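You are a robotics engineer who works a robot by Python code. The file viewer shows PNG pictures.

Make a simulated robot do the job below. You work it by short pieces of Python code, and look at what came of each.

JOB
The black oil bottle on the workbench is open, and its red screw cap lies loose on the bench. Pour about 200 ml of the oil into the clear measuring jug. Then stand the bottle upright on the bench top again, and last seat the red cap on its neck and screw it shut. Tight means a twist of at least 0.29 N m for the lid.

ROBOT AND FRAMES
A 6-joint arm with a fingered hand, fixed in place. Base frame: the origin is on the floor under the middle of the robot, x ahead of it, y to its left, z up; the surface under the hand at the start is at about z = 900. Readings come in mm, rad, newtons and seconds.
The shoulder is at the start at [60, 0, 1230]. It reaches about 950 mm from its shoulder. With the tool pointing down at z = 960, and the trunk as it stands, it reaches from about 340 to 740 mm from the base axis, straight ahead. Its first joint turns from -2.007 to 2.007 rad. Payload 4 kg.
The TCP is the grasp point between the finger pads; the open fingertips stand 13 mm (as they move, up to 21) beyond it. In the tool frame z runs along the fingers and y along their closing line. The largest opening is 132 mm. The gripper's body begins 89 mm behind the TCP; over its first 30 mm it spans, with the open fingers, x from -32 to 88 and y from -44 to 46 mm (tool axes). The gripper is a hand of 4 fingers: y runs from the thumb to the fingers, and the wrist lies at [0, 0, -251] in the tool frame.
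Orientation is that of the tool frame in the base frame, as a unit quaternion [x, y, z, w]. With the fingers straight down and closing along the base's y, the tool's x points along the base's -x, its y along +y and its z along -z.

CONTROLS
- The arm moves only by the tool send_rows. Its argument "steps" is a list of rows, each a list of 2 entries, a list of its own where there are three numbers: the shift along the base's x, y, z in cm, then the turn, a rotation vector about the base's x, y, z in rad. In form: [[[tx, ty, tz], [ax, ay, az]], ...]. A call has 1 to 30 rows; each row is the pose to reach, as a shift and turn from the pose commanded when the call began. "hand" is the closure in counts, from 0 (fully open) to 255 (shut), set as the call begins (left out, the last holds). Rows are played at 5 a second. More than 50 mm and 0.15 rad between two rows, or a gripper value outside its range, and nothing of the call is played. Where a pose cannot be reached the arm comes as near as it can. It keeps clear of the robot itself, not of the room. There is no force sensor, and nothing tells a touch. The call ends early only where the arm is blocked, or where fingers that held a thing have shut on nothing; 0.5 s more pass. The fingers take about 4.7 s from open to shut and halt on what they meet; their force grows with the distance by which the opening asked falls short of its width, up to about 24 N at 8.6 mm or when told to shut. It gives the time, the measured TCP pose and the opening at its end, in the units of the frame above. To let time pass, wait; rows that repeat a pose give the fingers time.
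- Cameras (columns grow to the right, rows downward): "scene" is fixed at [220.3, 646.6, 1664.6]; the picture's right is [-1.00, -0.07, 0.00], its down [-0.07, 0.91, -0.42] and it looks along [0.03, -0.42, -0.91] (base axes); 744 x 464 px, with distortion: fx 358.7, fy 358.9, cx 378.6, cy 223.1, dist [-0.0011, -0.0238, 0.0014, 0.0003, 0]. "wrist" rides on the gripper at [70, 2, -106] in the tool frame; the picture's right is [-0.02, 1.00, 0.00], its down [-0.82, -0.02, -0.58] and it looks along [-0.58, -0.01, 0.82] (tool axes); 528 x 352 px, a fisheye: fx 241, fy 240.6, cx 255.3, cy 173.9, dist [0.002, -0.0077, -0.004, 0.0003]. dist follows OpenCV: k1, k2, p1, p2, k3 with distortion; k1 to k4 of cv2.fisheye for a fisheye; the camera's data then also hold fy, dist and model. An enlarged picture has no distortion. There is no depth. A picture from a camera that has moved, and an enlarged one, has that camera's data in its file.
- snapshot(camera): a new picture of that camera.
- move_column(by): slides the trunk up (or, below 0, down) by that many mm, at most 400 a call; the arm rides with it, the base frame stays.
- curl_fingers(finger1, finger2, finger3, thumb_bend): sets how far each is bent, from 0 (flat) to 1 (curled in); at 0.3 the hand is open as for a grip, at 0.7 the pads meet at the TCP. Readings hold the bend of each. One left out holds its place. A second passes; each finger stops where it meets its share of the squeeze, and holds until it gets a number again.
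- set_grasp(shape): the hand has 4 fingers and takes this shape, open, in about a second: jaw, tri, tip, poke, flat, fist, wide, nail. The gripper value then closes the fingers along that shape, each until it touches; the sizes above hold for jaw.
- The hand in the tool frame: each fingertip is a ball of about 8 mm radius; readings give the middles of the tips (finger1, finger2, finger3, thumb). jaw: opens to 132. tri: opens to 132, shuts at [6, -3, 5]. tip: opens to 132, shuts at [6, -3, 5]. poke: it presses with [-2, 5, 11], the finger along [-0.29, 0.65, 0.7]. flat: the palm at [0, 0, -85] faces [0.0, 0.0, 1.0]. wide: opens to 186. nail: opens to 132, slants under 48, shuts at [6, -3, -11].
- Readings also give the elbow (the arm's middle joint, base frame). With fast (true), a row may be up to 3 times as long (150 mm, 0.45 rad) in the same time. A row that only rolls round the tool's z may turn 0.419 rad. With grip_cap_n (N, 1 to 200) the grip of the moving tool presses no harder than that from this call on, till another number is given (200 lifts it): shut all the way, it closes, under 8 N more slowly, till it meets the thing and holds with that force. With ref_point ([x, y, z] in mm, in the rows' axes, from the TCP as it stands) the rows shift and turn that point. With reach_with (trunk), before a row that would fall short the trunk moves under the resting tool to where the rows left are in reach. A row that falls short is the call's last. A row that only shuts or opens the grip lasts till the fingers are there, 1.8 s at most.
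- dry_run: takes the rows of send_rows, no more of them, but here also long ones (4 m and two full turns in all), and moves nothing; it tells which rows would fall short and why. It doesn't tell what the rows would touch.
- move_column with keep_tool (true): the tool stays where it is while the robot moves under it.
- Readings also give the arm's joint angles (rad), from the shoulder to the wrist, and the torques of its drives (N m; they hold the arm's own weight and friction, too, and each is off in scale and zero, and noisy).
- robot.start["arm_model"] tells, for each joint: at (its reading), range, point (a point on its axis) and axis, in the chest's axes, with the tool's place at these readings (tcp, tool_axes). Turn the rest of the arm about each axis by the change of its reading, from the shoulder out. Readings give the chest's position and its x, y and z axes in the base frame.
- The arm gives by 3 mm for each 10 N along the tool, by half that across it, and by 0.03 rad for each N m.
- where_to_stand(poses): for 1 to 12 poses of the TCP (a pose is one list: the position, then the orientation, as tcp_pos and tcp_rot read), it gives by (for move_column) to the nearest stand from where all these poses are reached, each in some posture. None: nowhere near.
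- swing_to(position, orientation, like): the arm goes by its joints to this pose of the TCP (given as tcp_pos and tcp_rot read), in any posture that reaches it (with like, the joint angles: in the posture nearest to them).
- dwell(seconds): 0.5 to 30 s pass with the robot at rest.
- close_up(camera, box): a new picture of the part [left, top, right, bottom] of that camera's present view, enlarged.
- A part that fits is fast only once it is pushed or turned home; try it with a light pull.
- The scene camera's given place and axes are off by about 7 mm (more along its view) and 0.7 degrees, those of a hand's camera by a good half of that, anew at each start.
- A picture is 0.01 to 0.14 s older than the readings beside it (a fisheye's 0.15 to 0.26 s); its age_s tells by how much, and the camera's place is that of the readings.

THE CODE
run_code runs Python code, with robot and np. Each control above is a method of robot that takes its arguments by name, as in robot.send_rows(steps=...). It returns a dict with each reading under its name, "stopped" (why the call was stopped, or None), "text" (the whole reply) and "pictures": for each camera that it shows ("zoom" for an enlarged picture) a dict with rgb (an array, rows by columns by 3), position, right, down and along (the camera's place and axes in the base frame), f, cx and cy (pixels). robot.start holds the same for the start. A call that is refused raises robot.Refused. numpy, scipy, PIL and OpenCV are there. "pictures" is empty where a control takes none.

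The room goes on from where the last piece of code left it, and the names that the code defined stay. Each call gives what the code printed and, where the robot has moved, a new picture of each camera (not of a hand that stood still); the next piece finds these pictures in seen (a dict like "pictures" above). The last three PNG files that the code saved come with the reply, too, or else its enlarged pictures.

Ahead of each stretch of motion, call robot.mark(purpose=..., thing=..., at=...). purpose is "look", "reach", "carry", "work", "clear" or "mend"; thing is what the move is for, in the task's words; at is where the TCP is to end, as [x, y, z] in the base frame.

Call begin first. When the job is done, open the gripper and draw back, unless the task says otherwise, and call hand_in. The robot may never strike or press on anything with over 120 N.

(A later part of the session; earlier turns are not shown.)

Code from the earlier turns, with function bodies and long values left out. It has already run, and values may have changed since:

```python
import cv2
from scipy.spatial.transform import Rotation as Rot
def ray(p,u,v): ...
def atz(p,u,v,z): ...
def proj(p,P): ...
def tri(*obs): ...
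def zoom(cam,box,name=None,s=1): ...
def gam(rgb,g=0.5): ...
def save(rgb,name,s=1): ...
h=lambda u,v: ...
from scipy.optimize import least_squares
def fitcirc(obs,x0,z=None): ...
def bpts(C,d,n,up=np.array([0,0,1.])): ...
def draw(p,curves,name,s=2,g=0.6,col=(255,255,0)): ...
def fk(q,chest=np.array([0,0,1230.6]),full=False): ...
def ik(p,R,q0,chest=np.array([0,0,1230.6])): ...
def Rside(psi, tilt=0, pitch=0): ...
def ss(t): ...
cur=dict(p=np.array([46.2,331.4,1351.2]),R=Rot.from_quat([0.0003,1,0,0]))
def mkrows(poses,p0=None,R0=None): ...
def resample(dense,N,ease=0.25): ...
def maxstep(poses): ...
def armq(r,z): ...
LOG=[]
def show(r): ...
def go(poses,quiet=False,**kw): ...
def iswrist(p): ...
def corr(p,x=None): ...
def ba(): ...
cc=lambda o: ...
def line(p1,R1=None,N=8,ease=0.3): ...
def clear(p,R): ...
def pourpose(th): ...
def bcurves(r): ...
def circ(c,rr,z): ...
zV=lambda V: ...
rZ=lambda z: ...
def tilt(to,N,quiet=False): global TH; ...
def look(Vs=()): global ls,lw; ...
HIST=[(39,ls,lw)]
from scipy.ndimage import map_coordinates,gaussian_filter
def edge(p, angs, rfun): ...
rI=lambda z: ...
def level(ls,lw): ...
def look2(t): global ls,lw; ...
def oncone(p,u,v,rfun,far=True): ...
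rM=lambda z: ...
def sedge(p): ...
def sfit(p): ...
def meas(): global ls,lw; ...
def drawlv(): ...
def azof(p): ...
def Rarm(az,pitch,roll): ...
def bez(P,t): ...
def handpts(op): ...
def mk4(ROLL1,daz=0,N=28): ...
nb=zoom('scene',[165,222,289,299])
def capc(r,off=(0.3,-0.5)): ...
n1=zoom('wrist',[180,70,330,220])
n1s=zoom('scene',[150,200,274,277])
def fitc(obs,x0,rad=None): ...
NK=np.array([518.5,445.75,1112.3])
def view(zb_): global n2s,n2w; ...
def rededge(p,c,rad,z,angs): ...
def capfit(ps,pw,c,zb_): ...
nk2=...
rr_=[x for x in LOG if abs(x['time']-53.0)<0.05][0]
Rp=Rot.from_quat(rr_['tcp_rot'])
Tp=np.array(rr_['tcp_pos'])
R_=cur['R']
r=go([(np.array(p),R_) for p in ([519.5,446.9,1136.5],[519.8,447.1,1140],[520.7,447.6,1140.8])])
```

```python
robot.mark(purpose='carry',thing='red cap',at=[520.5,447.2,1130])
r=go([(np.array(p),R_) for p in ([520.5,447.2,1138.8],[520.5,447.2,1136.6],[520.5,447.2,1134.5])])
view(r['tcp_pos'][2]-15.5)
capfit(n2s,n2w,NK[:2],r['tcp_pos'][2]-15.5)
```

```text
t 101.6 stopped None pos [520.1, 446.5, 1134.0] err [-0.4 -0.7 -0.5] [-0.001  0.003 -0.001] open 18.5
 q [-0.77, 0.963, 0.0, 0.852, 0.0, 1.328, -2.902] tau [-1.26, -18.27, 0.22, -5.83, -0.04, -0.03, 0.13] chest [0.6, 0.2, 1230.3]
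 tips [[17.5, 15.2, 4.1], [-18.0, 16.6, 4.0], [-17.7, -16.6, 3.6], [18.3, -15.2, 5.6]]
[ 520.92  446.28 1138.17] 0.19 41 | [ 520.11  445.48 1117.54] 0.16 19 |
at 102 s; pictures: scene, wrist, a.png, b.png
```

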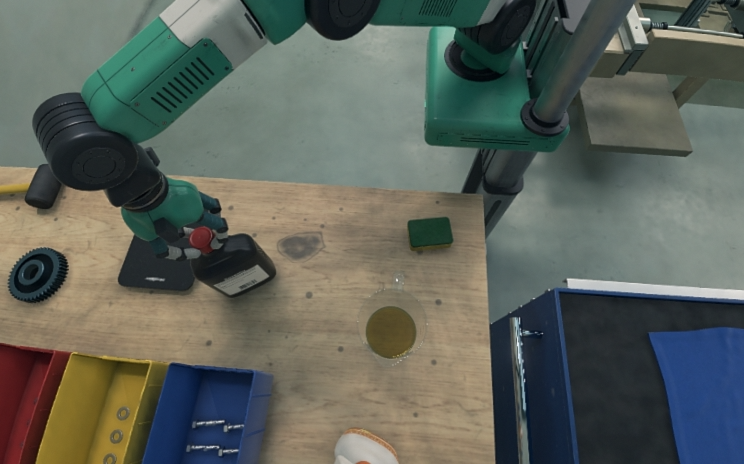

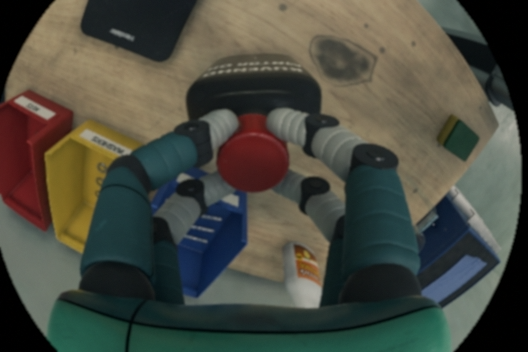

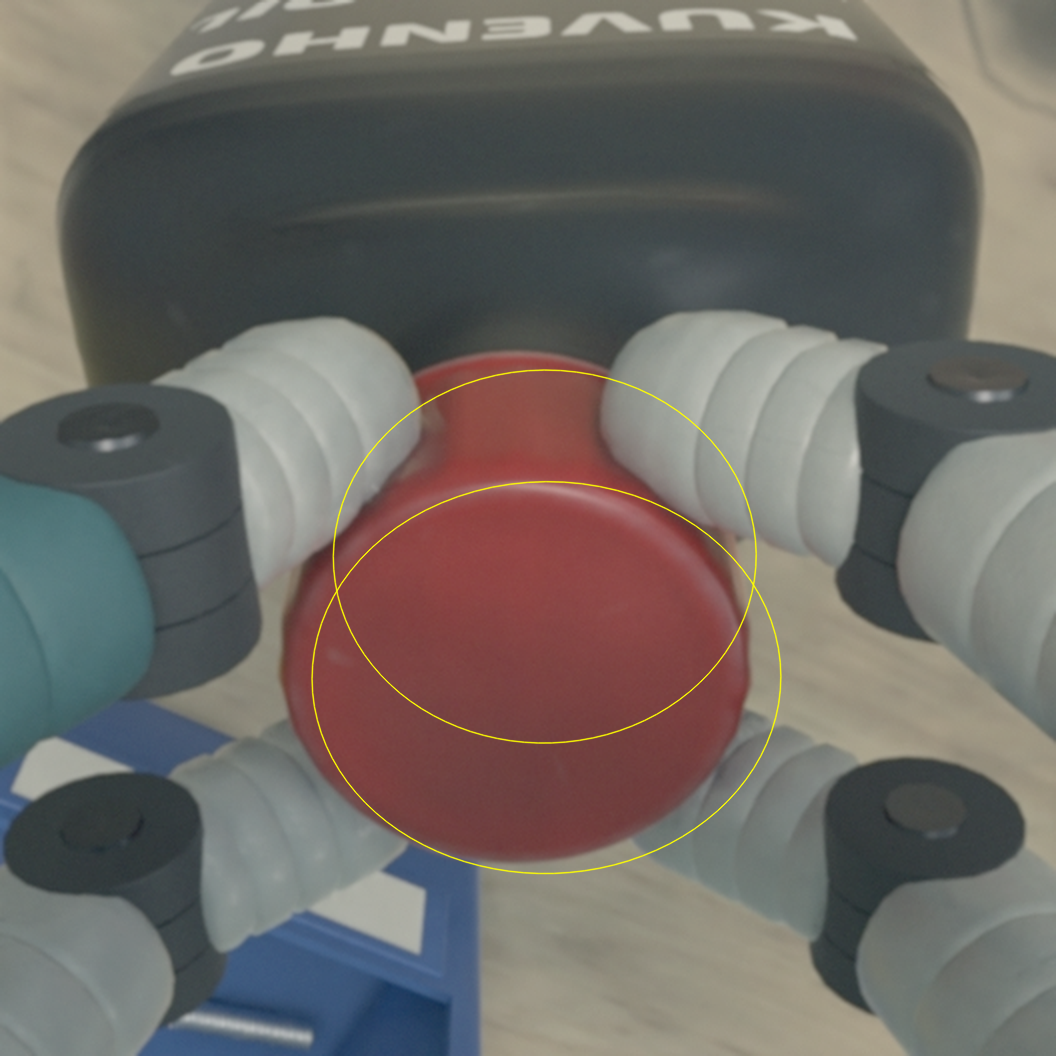

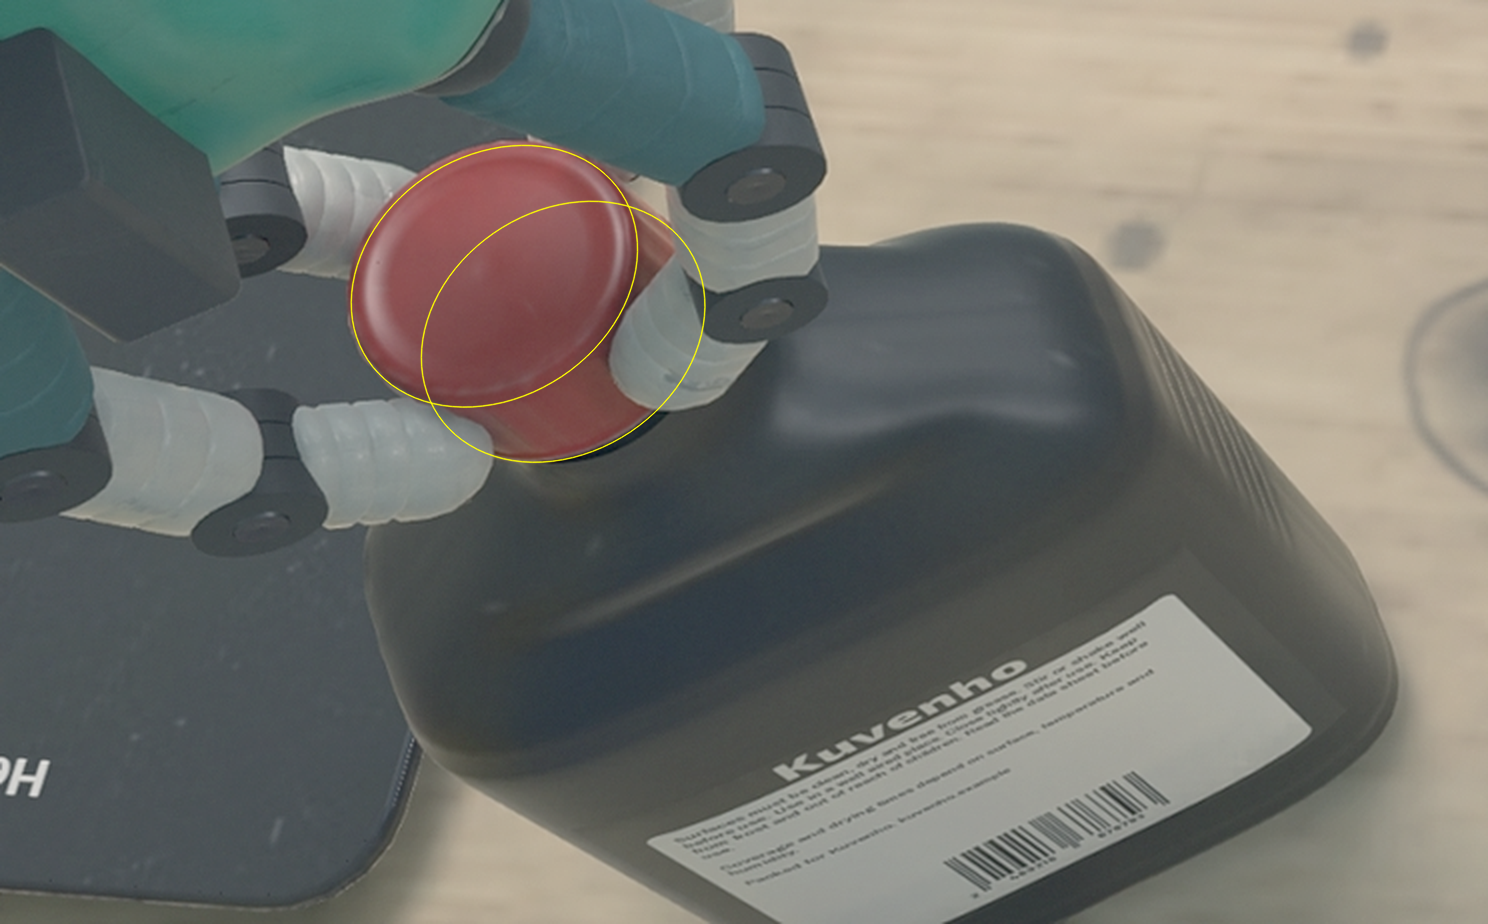

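```python
def fz(r): return round(((r['joint torques'][1]+18.4)/0.64+(r['joint torques'][3]+5.85)/0.29)/2,1)
r=go([(np.array(p),R_) for p in ([520.4,447.2,1132.5],[520.3,447.2,1130.5],[520.3,447.2,1129])]);print(fz(r))
view(r['tcp_pos'][2]-15.5)
```

```text
t 102.7 stopped None pos [519.1, 447.9, 1127.7] err [-1.2  0.7 -1.3] [-0.001  0.003 -0.001] open 18.5
 q [-0.771, 0.963, 0.0, 0.869, 0.0, 1.311, -2.901] tau [-1.06, -18.08, 0.31, -6.01, -0.01, 0.14, 0.08] chest [0.6, 0.2, 1230.3]
 tips [[17.5, 15.2, 4.1], [-18.0, 16.6, 4.0], [-17.7, -16.6, 3.6], [18.3, -15.2, 5.6]]
-0.0
at 103 s; pictures: scene, wrist, a.png, b.png
```

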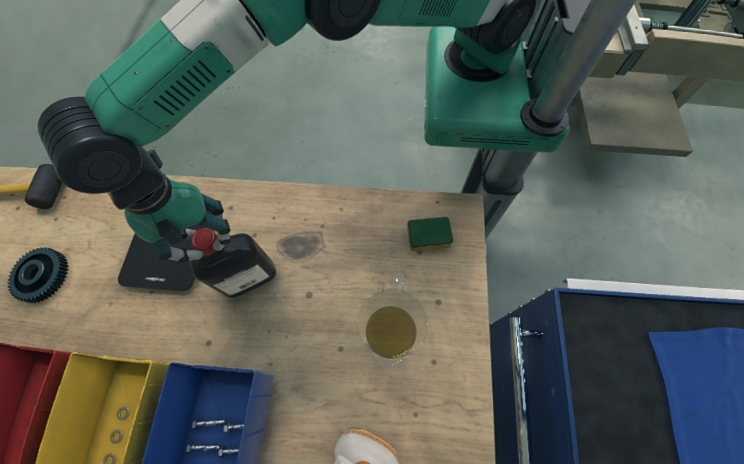

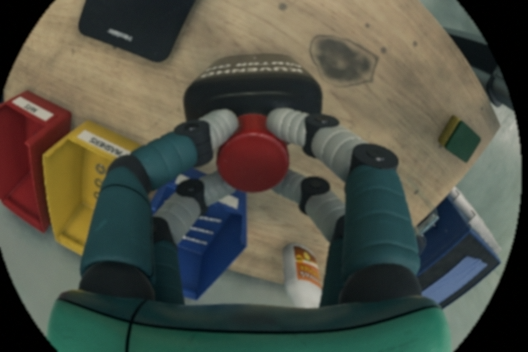

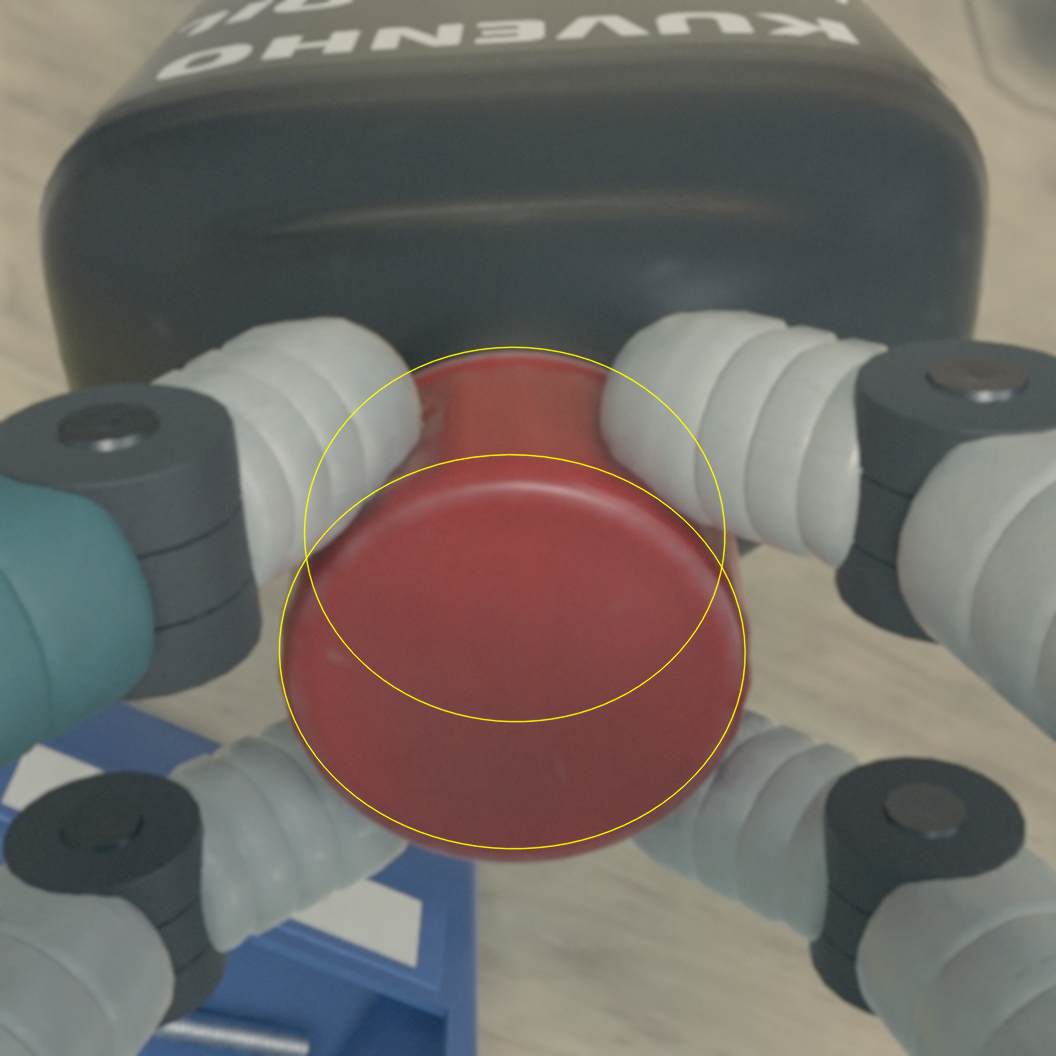

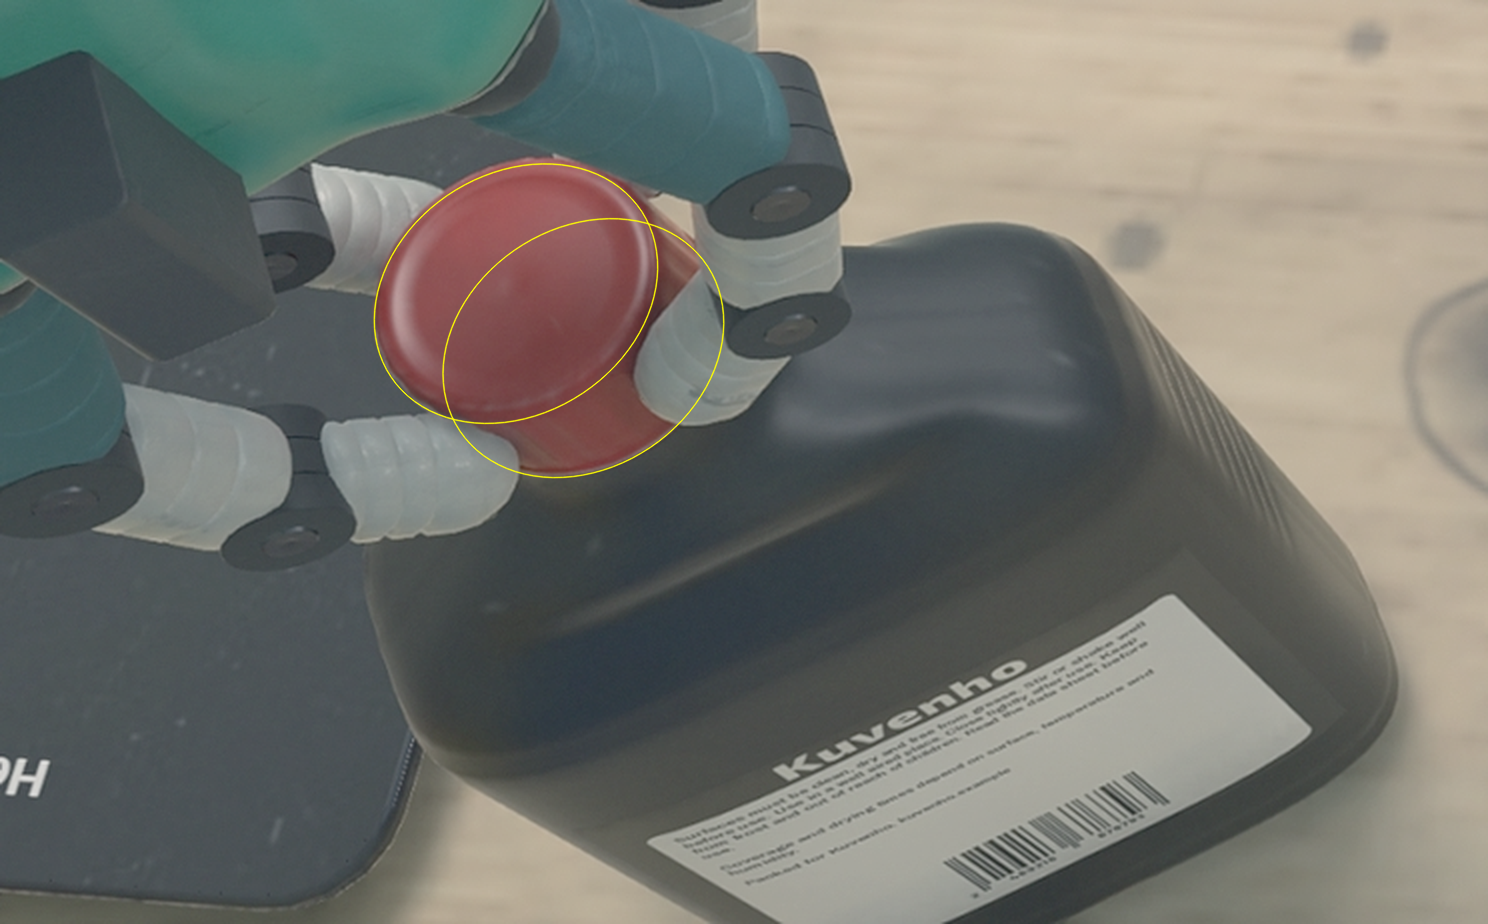

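```python
for i in range(3):
    r=go([(cur['p']+[0,0,-dz],R_) for dz in (1.7,3.4,5)]);print('F',fz(r))
    if fz(r)>2.5: break
view(r['tcp_pos'][2]-15.2)
```

```text
t 103.9 stopped None pos [520.0, 446.4, 1124.1] err [-0.3 -0.8  0.1] [-0.001  0.003 -0.001] open 18.8
 q [-0.771, 0.967, 0.0, 0.876, 0.002, 1.3, -2.902] tau [-1.09, -17.29, 0.35, -5.31, 0.03, 0.48, 0.04] chest [0.6, 0.2, 1230.3]
 tips [[17.5, 15.2, 4.1], [-18.0, 16.6, 4.0], [-17.7, -16.6, 3.6], [19.0, -14.9, 4.1]]
F 1.8
t 105.0 stopped None pos [519.2, 445.5, 1123.2] err [-1.1 -1.7  4.2] [-0.001  0.003  0.001] open 19.0
 q [-0.771, 0.969, 0.0, 0.876, 0.002, 1.297, -2.902] tau [-0.82, -13.38, 0.48, -3.44, 0.04, 0.39, 0.12] chest [0.1, -0.2, 1230.4]
 tips [[17.5, 15.2, 4.1], [-17.9, 16.2, 4.2], [-17.7, -16.6, 3.6], [18.1, -14.2, 3.8]]
F 8.1
at 105 s; pictures: scene, wrist, a.png, b.png
```

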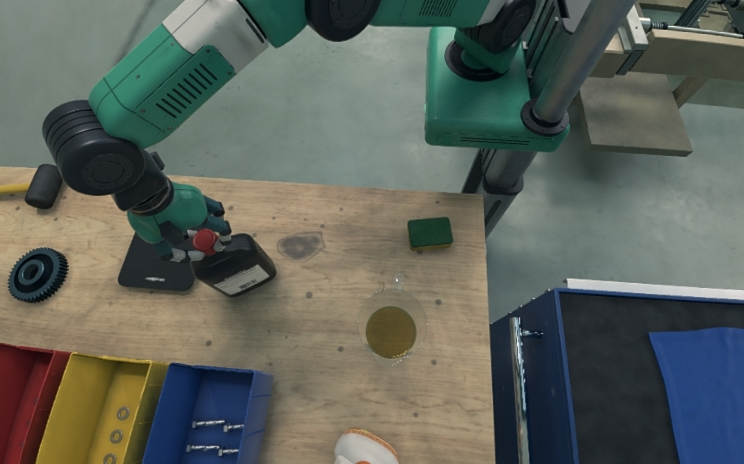

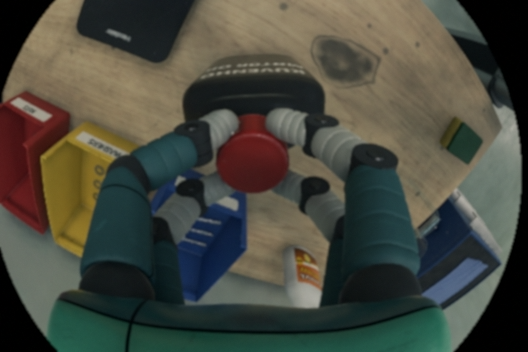

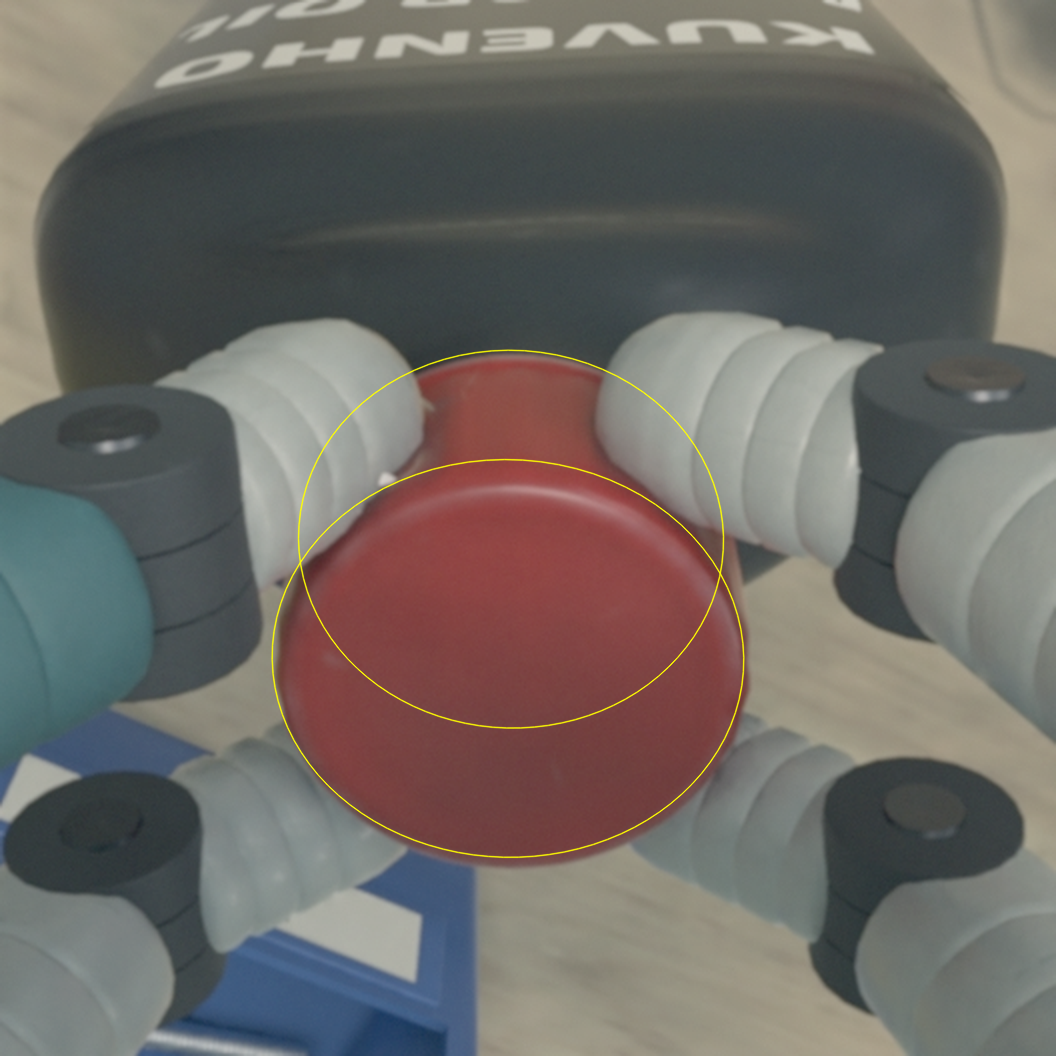

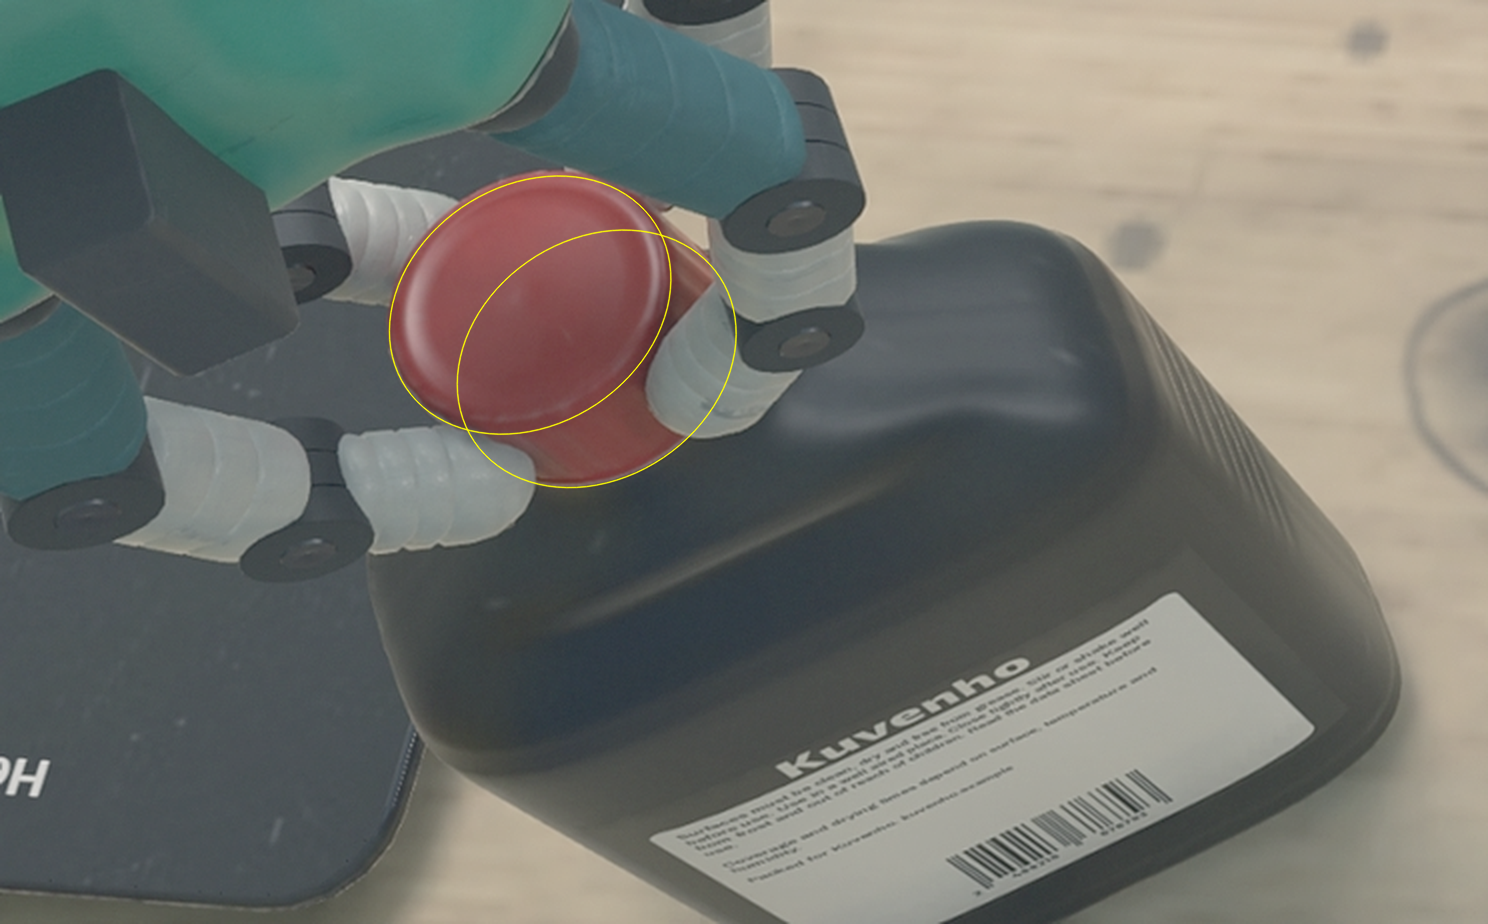

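```python
def byaw(p):
    im=p['rgb'].astype(float);g=im.mean(2);sat=im.max(2)-im.min(2)
    m=((g>75)&(sat<22)).astype(np.uint8);m=cv2.morphologyEx(m,cv2.MORPH_CLOSE,np.ones((5,5),np.uint8));m=cv2.morphologyEx(m,cv2.MORPH_OPEN,np.ones((3,3),np.uint8))
    k,lab=cv2.connectedComponents(m);l=np.bincount(lab[370:420,430:520].ravel())[1:].argmax()+1;mm=lab==l
    us=np.arange(500,610);vs=[np.where(mm[:,u])[0].max() for u in us];X=np.array([atz(corr(p),u,v,934.3) for u,v in zip(us,vs)])
    return round(np.degrees(np.arctan(np.polyfit(X[:,0],X[:,1],1)[0])),1)
TURN=0
def turn(ang,dz,N,ease=True):
    global TURN
    p0,R0_=cur['p'].copy(),cur['R']
    fr=[(0.5*ss(k/N)+0.5*k/N) if ease else k/N for k in range(1,N+1)]
    r=go([(p0+[0,0,dz*f],R0_*Rot.from_rotvec([0,0,ang*f])) for f in fr]);TURN+=ang
    view(r['tcp_pos'][2]-15.2)
    try: y=byaw(n2s)
    except Exception as e: y=None
    print('turn',round(np.degrees(TURN)),'F',fz(r),'tau6',r['joint torques'][6],'bottle yaw',y);return r
print(byaw(n2s));seatw=n2w;seats=n2s
robot.mark(purpose='work',thing='screw the red cap shut',at=[520,447,1120])
r=turn(np.pi,-2,14)
```

```text
31.8
t 108.4 stopped None pos [519.3, 446.6, 1121.3] err [-1.  -0.6  4.3] [ 0.011 -0.001  0.004] open 19.0
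 q [-0.77, 0.965, 0.0, 0.892, 0.005, 1.276, 0.232] tau [-0.37, -13.83, 0.29, -3.27, -0.29, 0.26, 0.13] chest [0.1, -0.2, 1230.7]
 tips [[17.5, 15.2, 4.1], [-17.9, 16.2, 4.2], [-17.7, -16.6, 3.6], [18.1, -14.2, 3.8]]
turn 180 F 8.0 tau6 0.13 bottle yaw 30.8
at 108 s; pictures: scene, wrist, a.png, b.png
```

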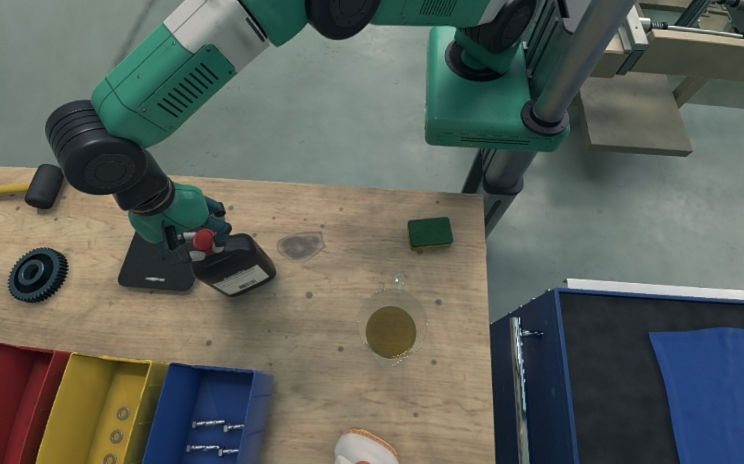

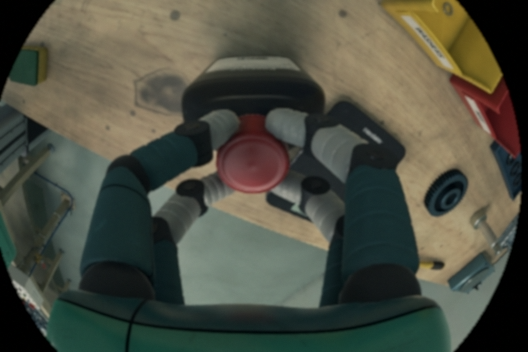

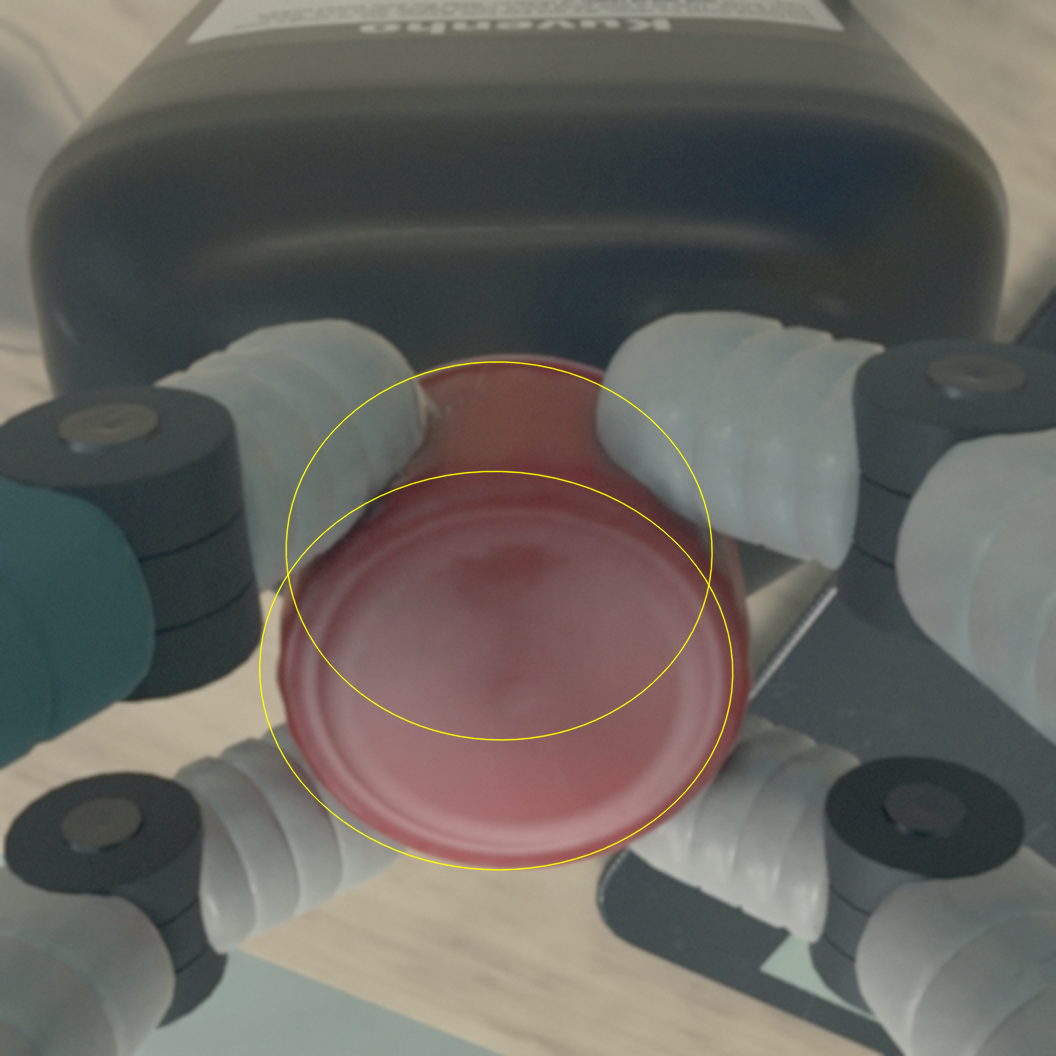

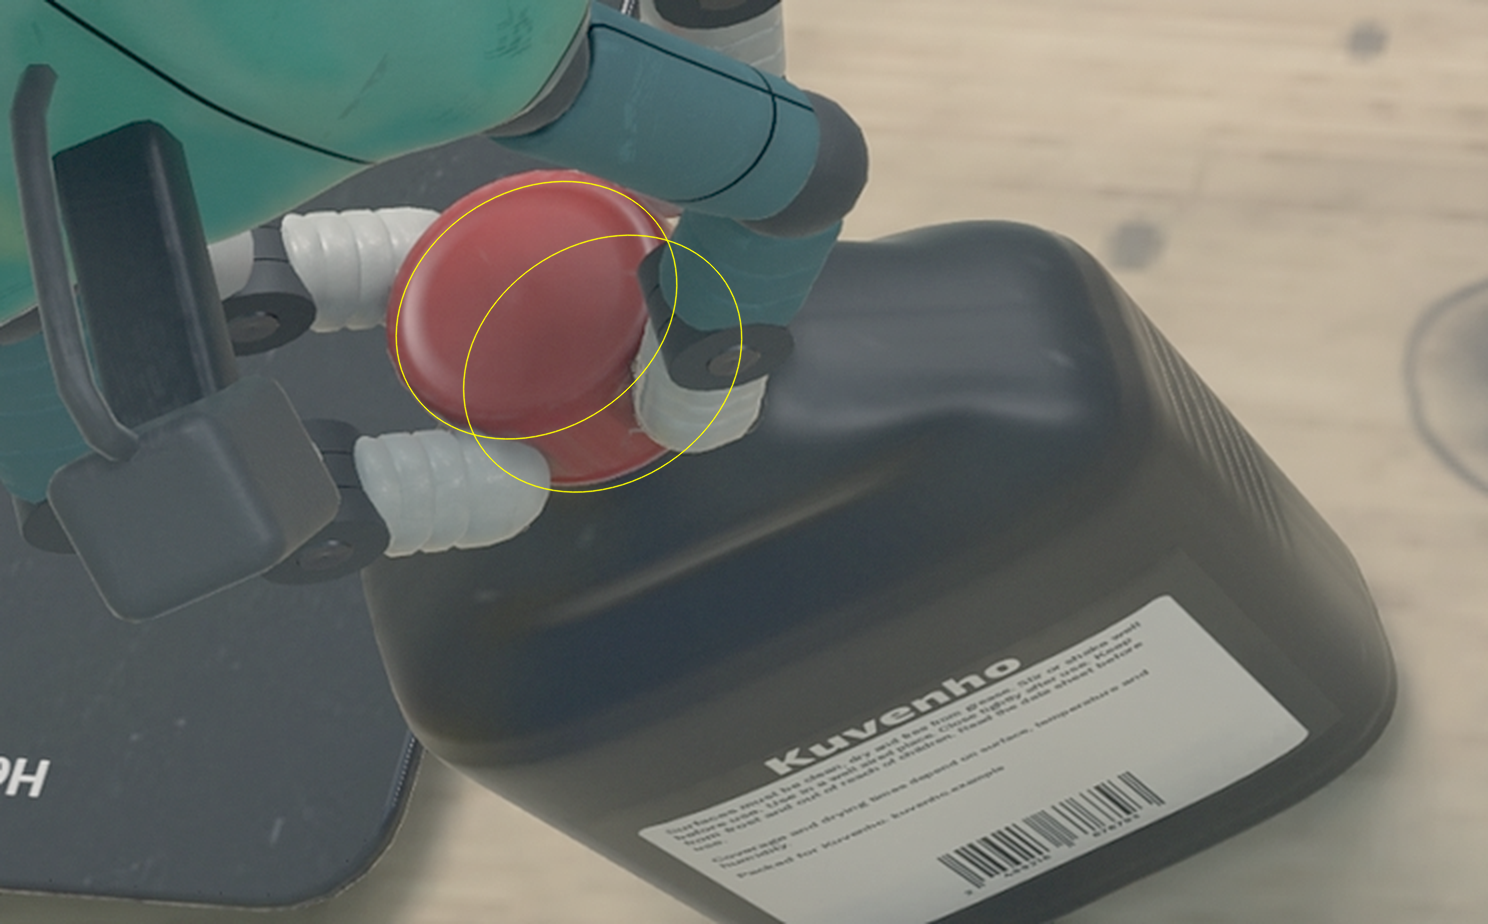

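```python
r=turn(np.radians(95),-5.5,9)
```

```text
t 110.7 stopped None pos [520.3, 445.9, 1120.6] err [ 0.  -1.3  9.1] [ 0.002 -0.008  0.006] open 19.4
 q [-0.771, 0.967, 0.0, 0.894, -0.003, 1.272, 1.894] tau [-1.07, -10.04, 0.45, -1.01, 0.34, 0.26, 0.48] chest [-1.4, 0.1, 1231.1]
 tips [[17.5, 15.2, 4.1], [-18.3, 16.4, 4.3], [-17.7, -16.6, 3.6], [18.1, -14.2, 3.8]]
turn 275 F 14.9 tau6 0.48 bottle yaw 12.2
at 111 s; pictures: scene, wrist, a.png, b.png
```

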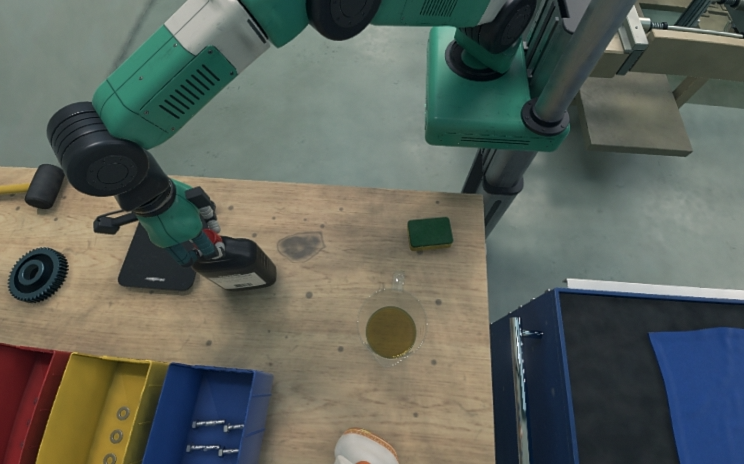

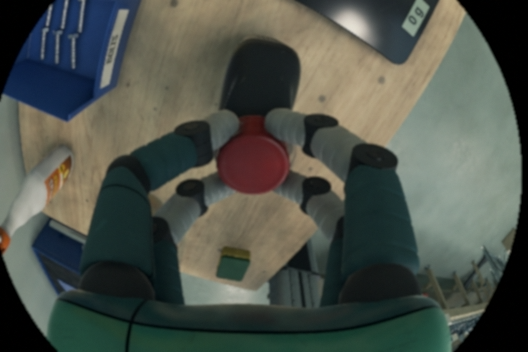

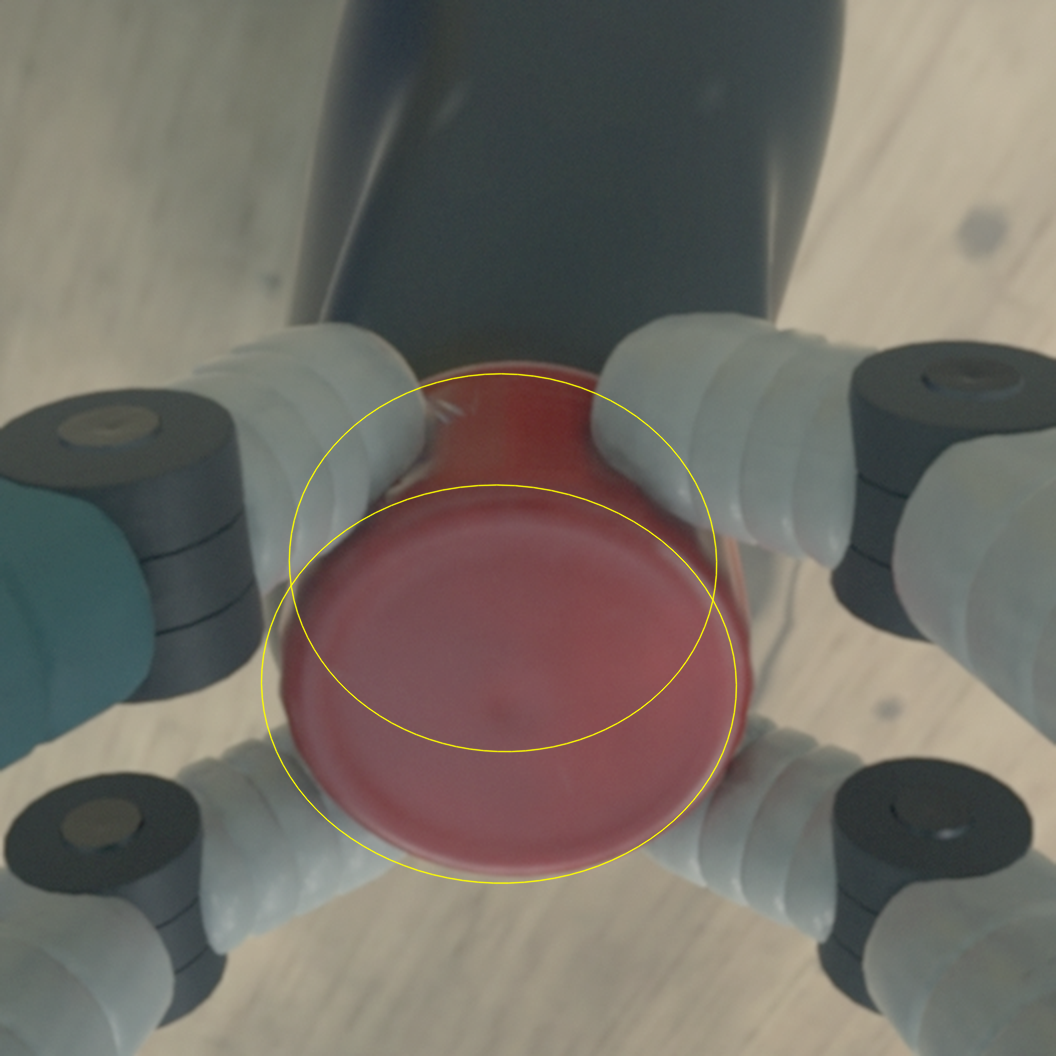

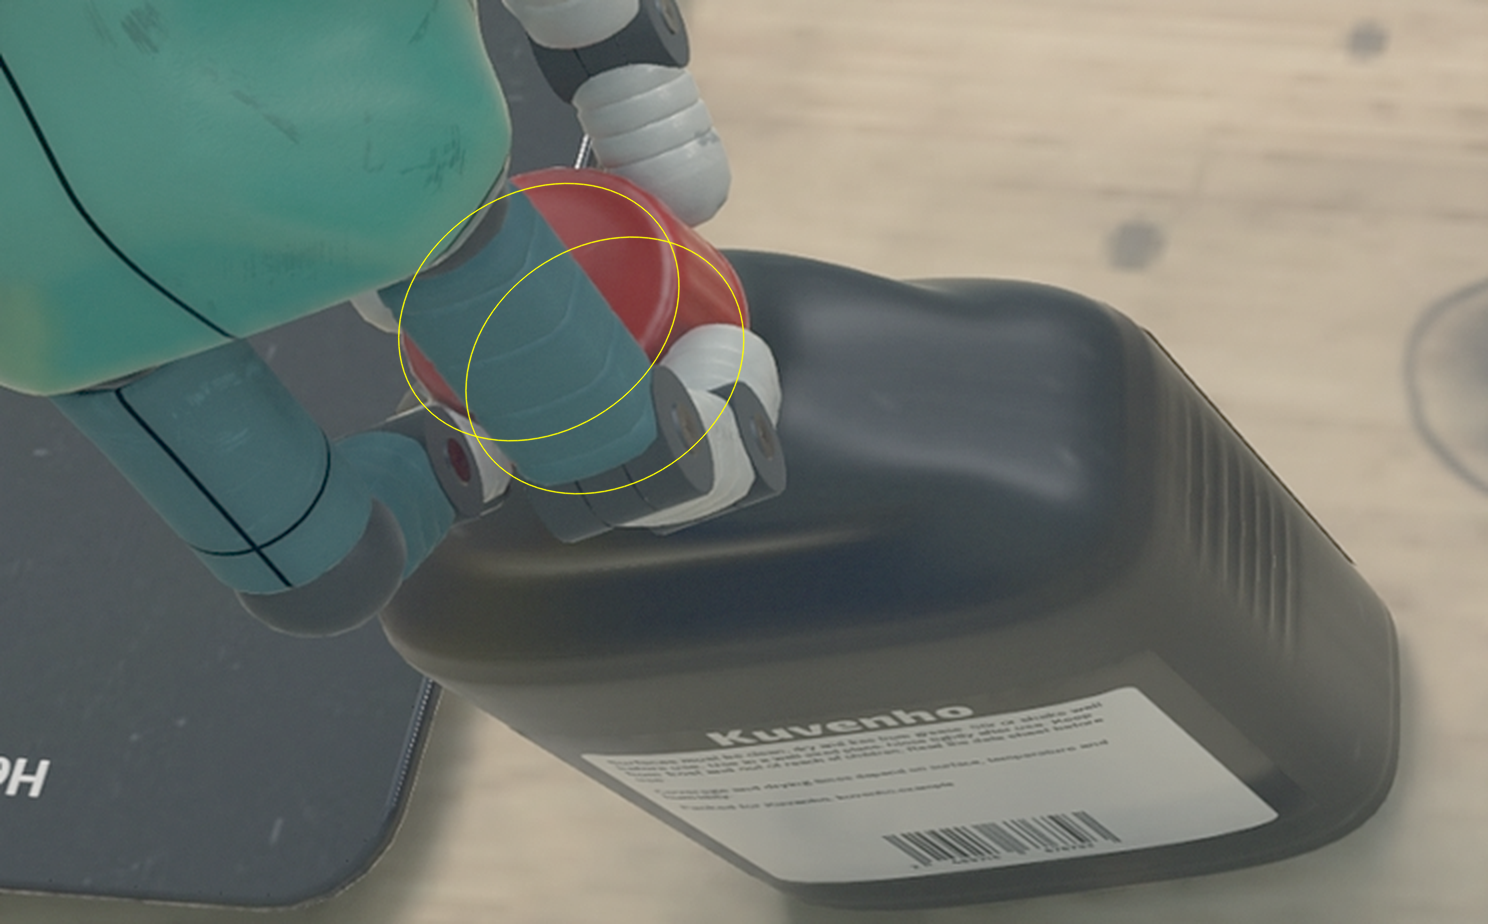

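```python
zero=[x['joint torques'][6] for x in LOG if x['time']<9 or 83<x['time']<106]+[0.08];print(np.mean(zero).round(3),np.std(zero).round(3),len(zero))
s=robot.snapshot(camera='wrist');print(s['text'][:600],list(s.keys()))
if 'joint torques' in s:
    print([robot.snapshot(camera='wrist')['joint torques'] for _ in range(5)])
save(s['pictures']['wrist']['rgb'],'a.png')
```

```text
0.102 0.042 14
taken ['stopped', 'text', 'taken', 'pictures']
at 111 s; pictures: a.png
```

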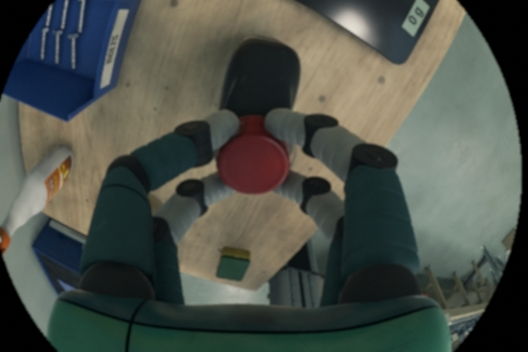

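```python
tw0=n2w
p0,R0_=cur['p'].copy(),cur['R']
r=go([(p0+[0.1*dz,0.1*dz,-dz],R0_*Rot.from_rotvec([0,0,np.radians(a)])) for dz,a in ((2,0),(4,0.5),(5,2),(5,4.5),(5,7),(5,8))]);TURN+=np.radians(8)
view(r['tcp_pos'][2]-14.5);print('F',fz(r),'tau6',r['joint torques'][6],'yaw',byaw(n2s))
r2=robot.dwell(seconds=0.5);print(r2['joint torques'])
```

```text
t 112.3 stopped None pos [520.5, 447.5, 1120.0] err [-0.3 -0.2 13.5] [ 0.006 -0.013  0.013] open 19.6
 q [-0.771, 0.97, 0.0, 0.892, -0.005, 1.269, 2.026] tau [-0.26, -5.75, 0.38, 1.44, 0.33, -0.34, 0.62] chest [-1.2, -2.0, 1229.4]
 tips [[17.7, 13.6, 3.3], [-17.8, 16.0, 3.3], [-17.7, -16.6, 3.6], [19.1, -12.5, 4.0]]
F 22.5 tau6 0.62 yaw 9.8
[-0.71, -5.69, 0.51, 1.2, 0.14, -0.2, 0.56]
at 113 s; pictures: scene, wrist, a.png, b.png
```

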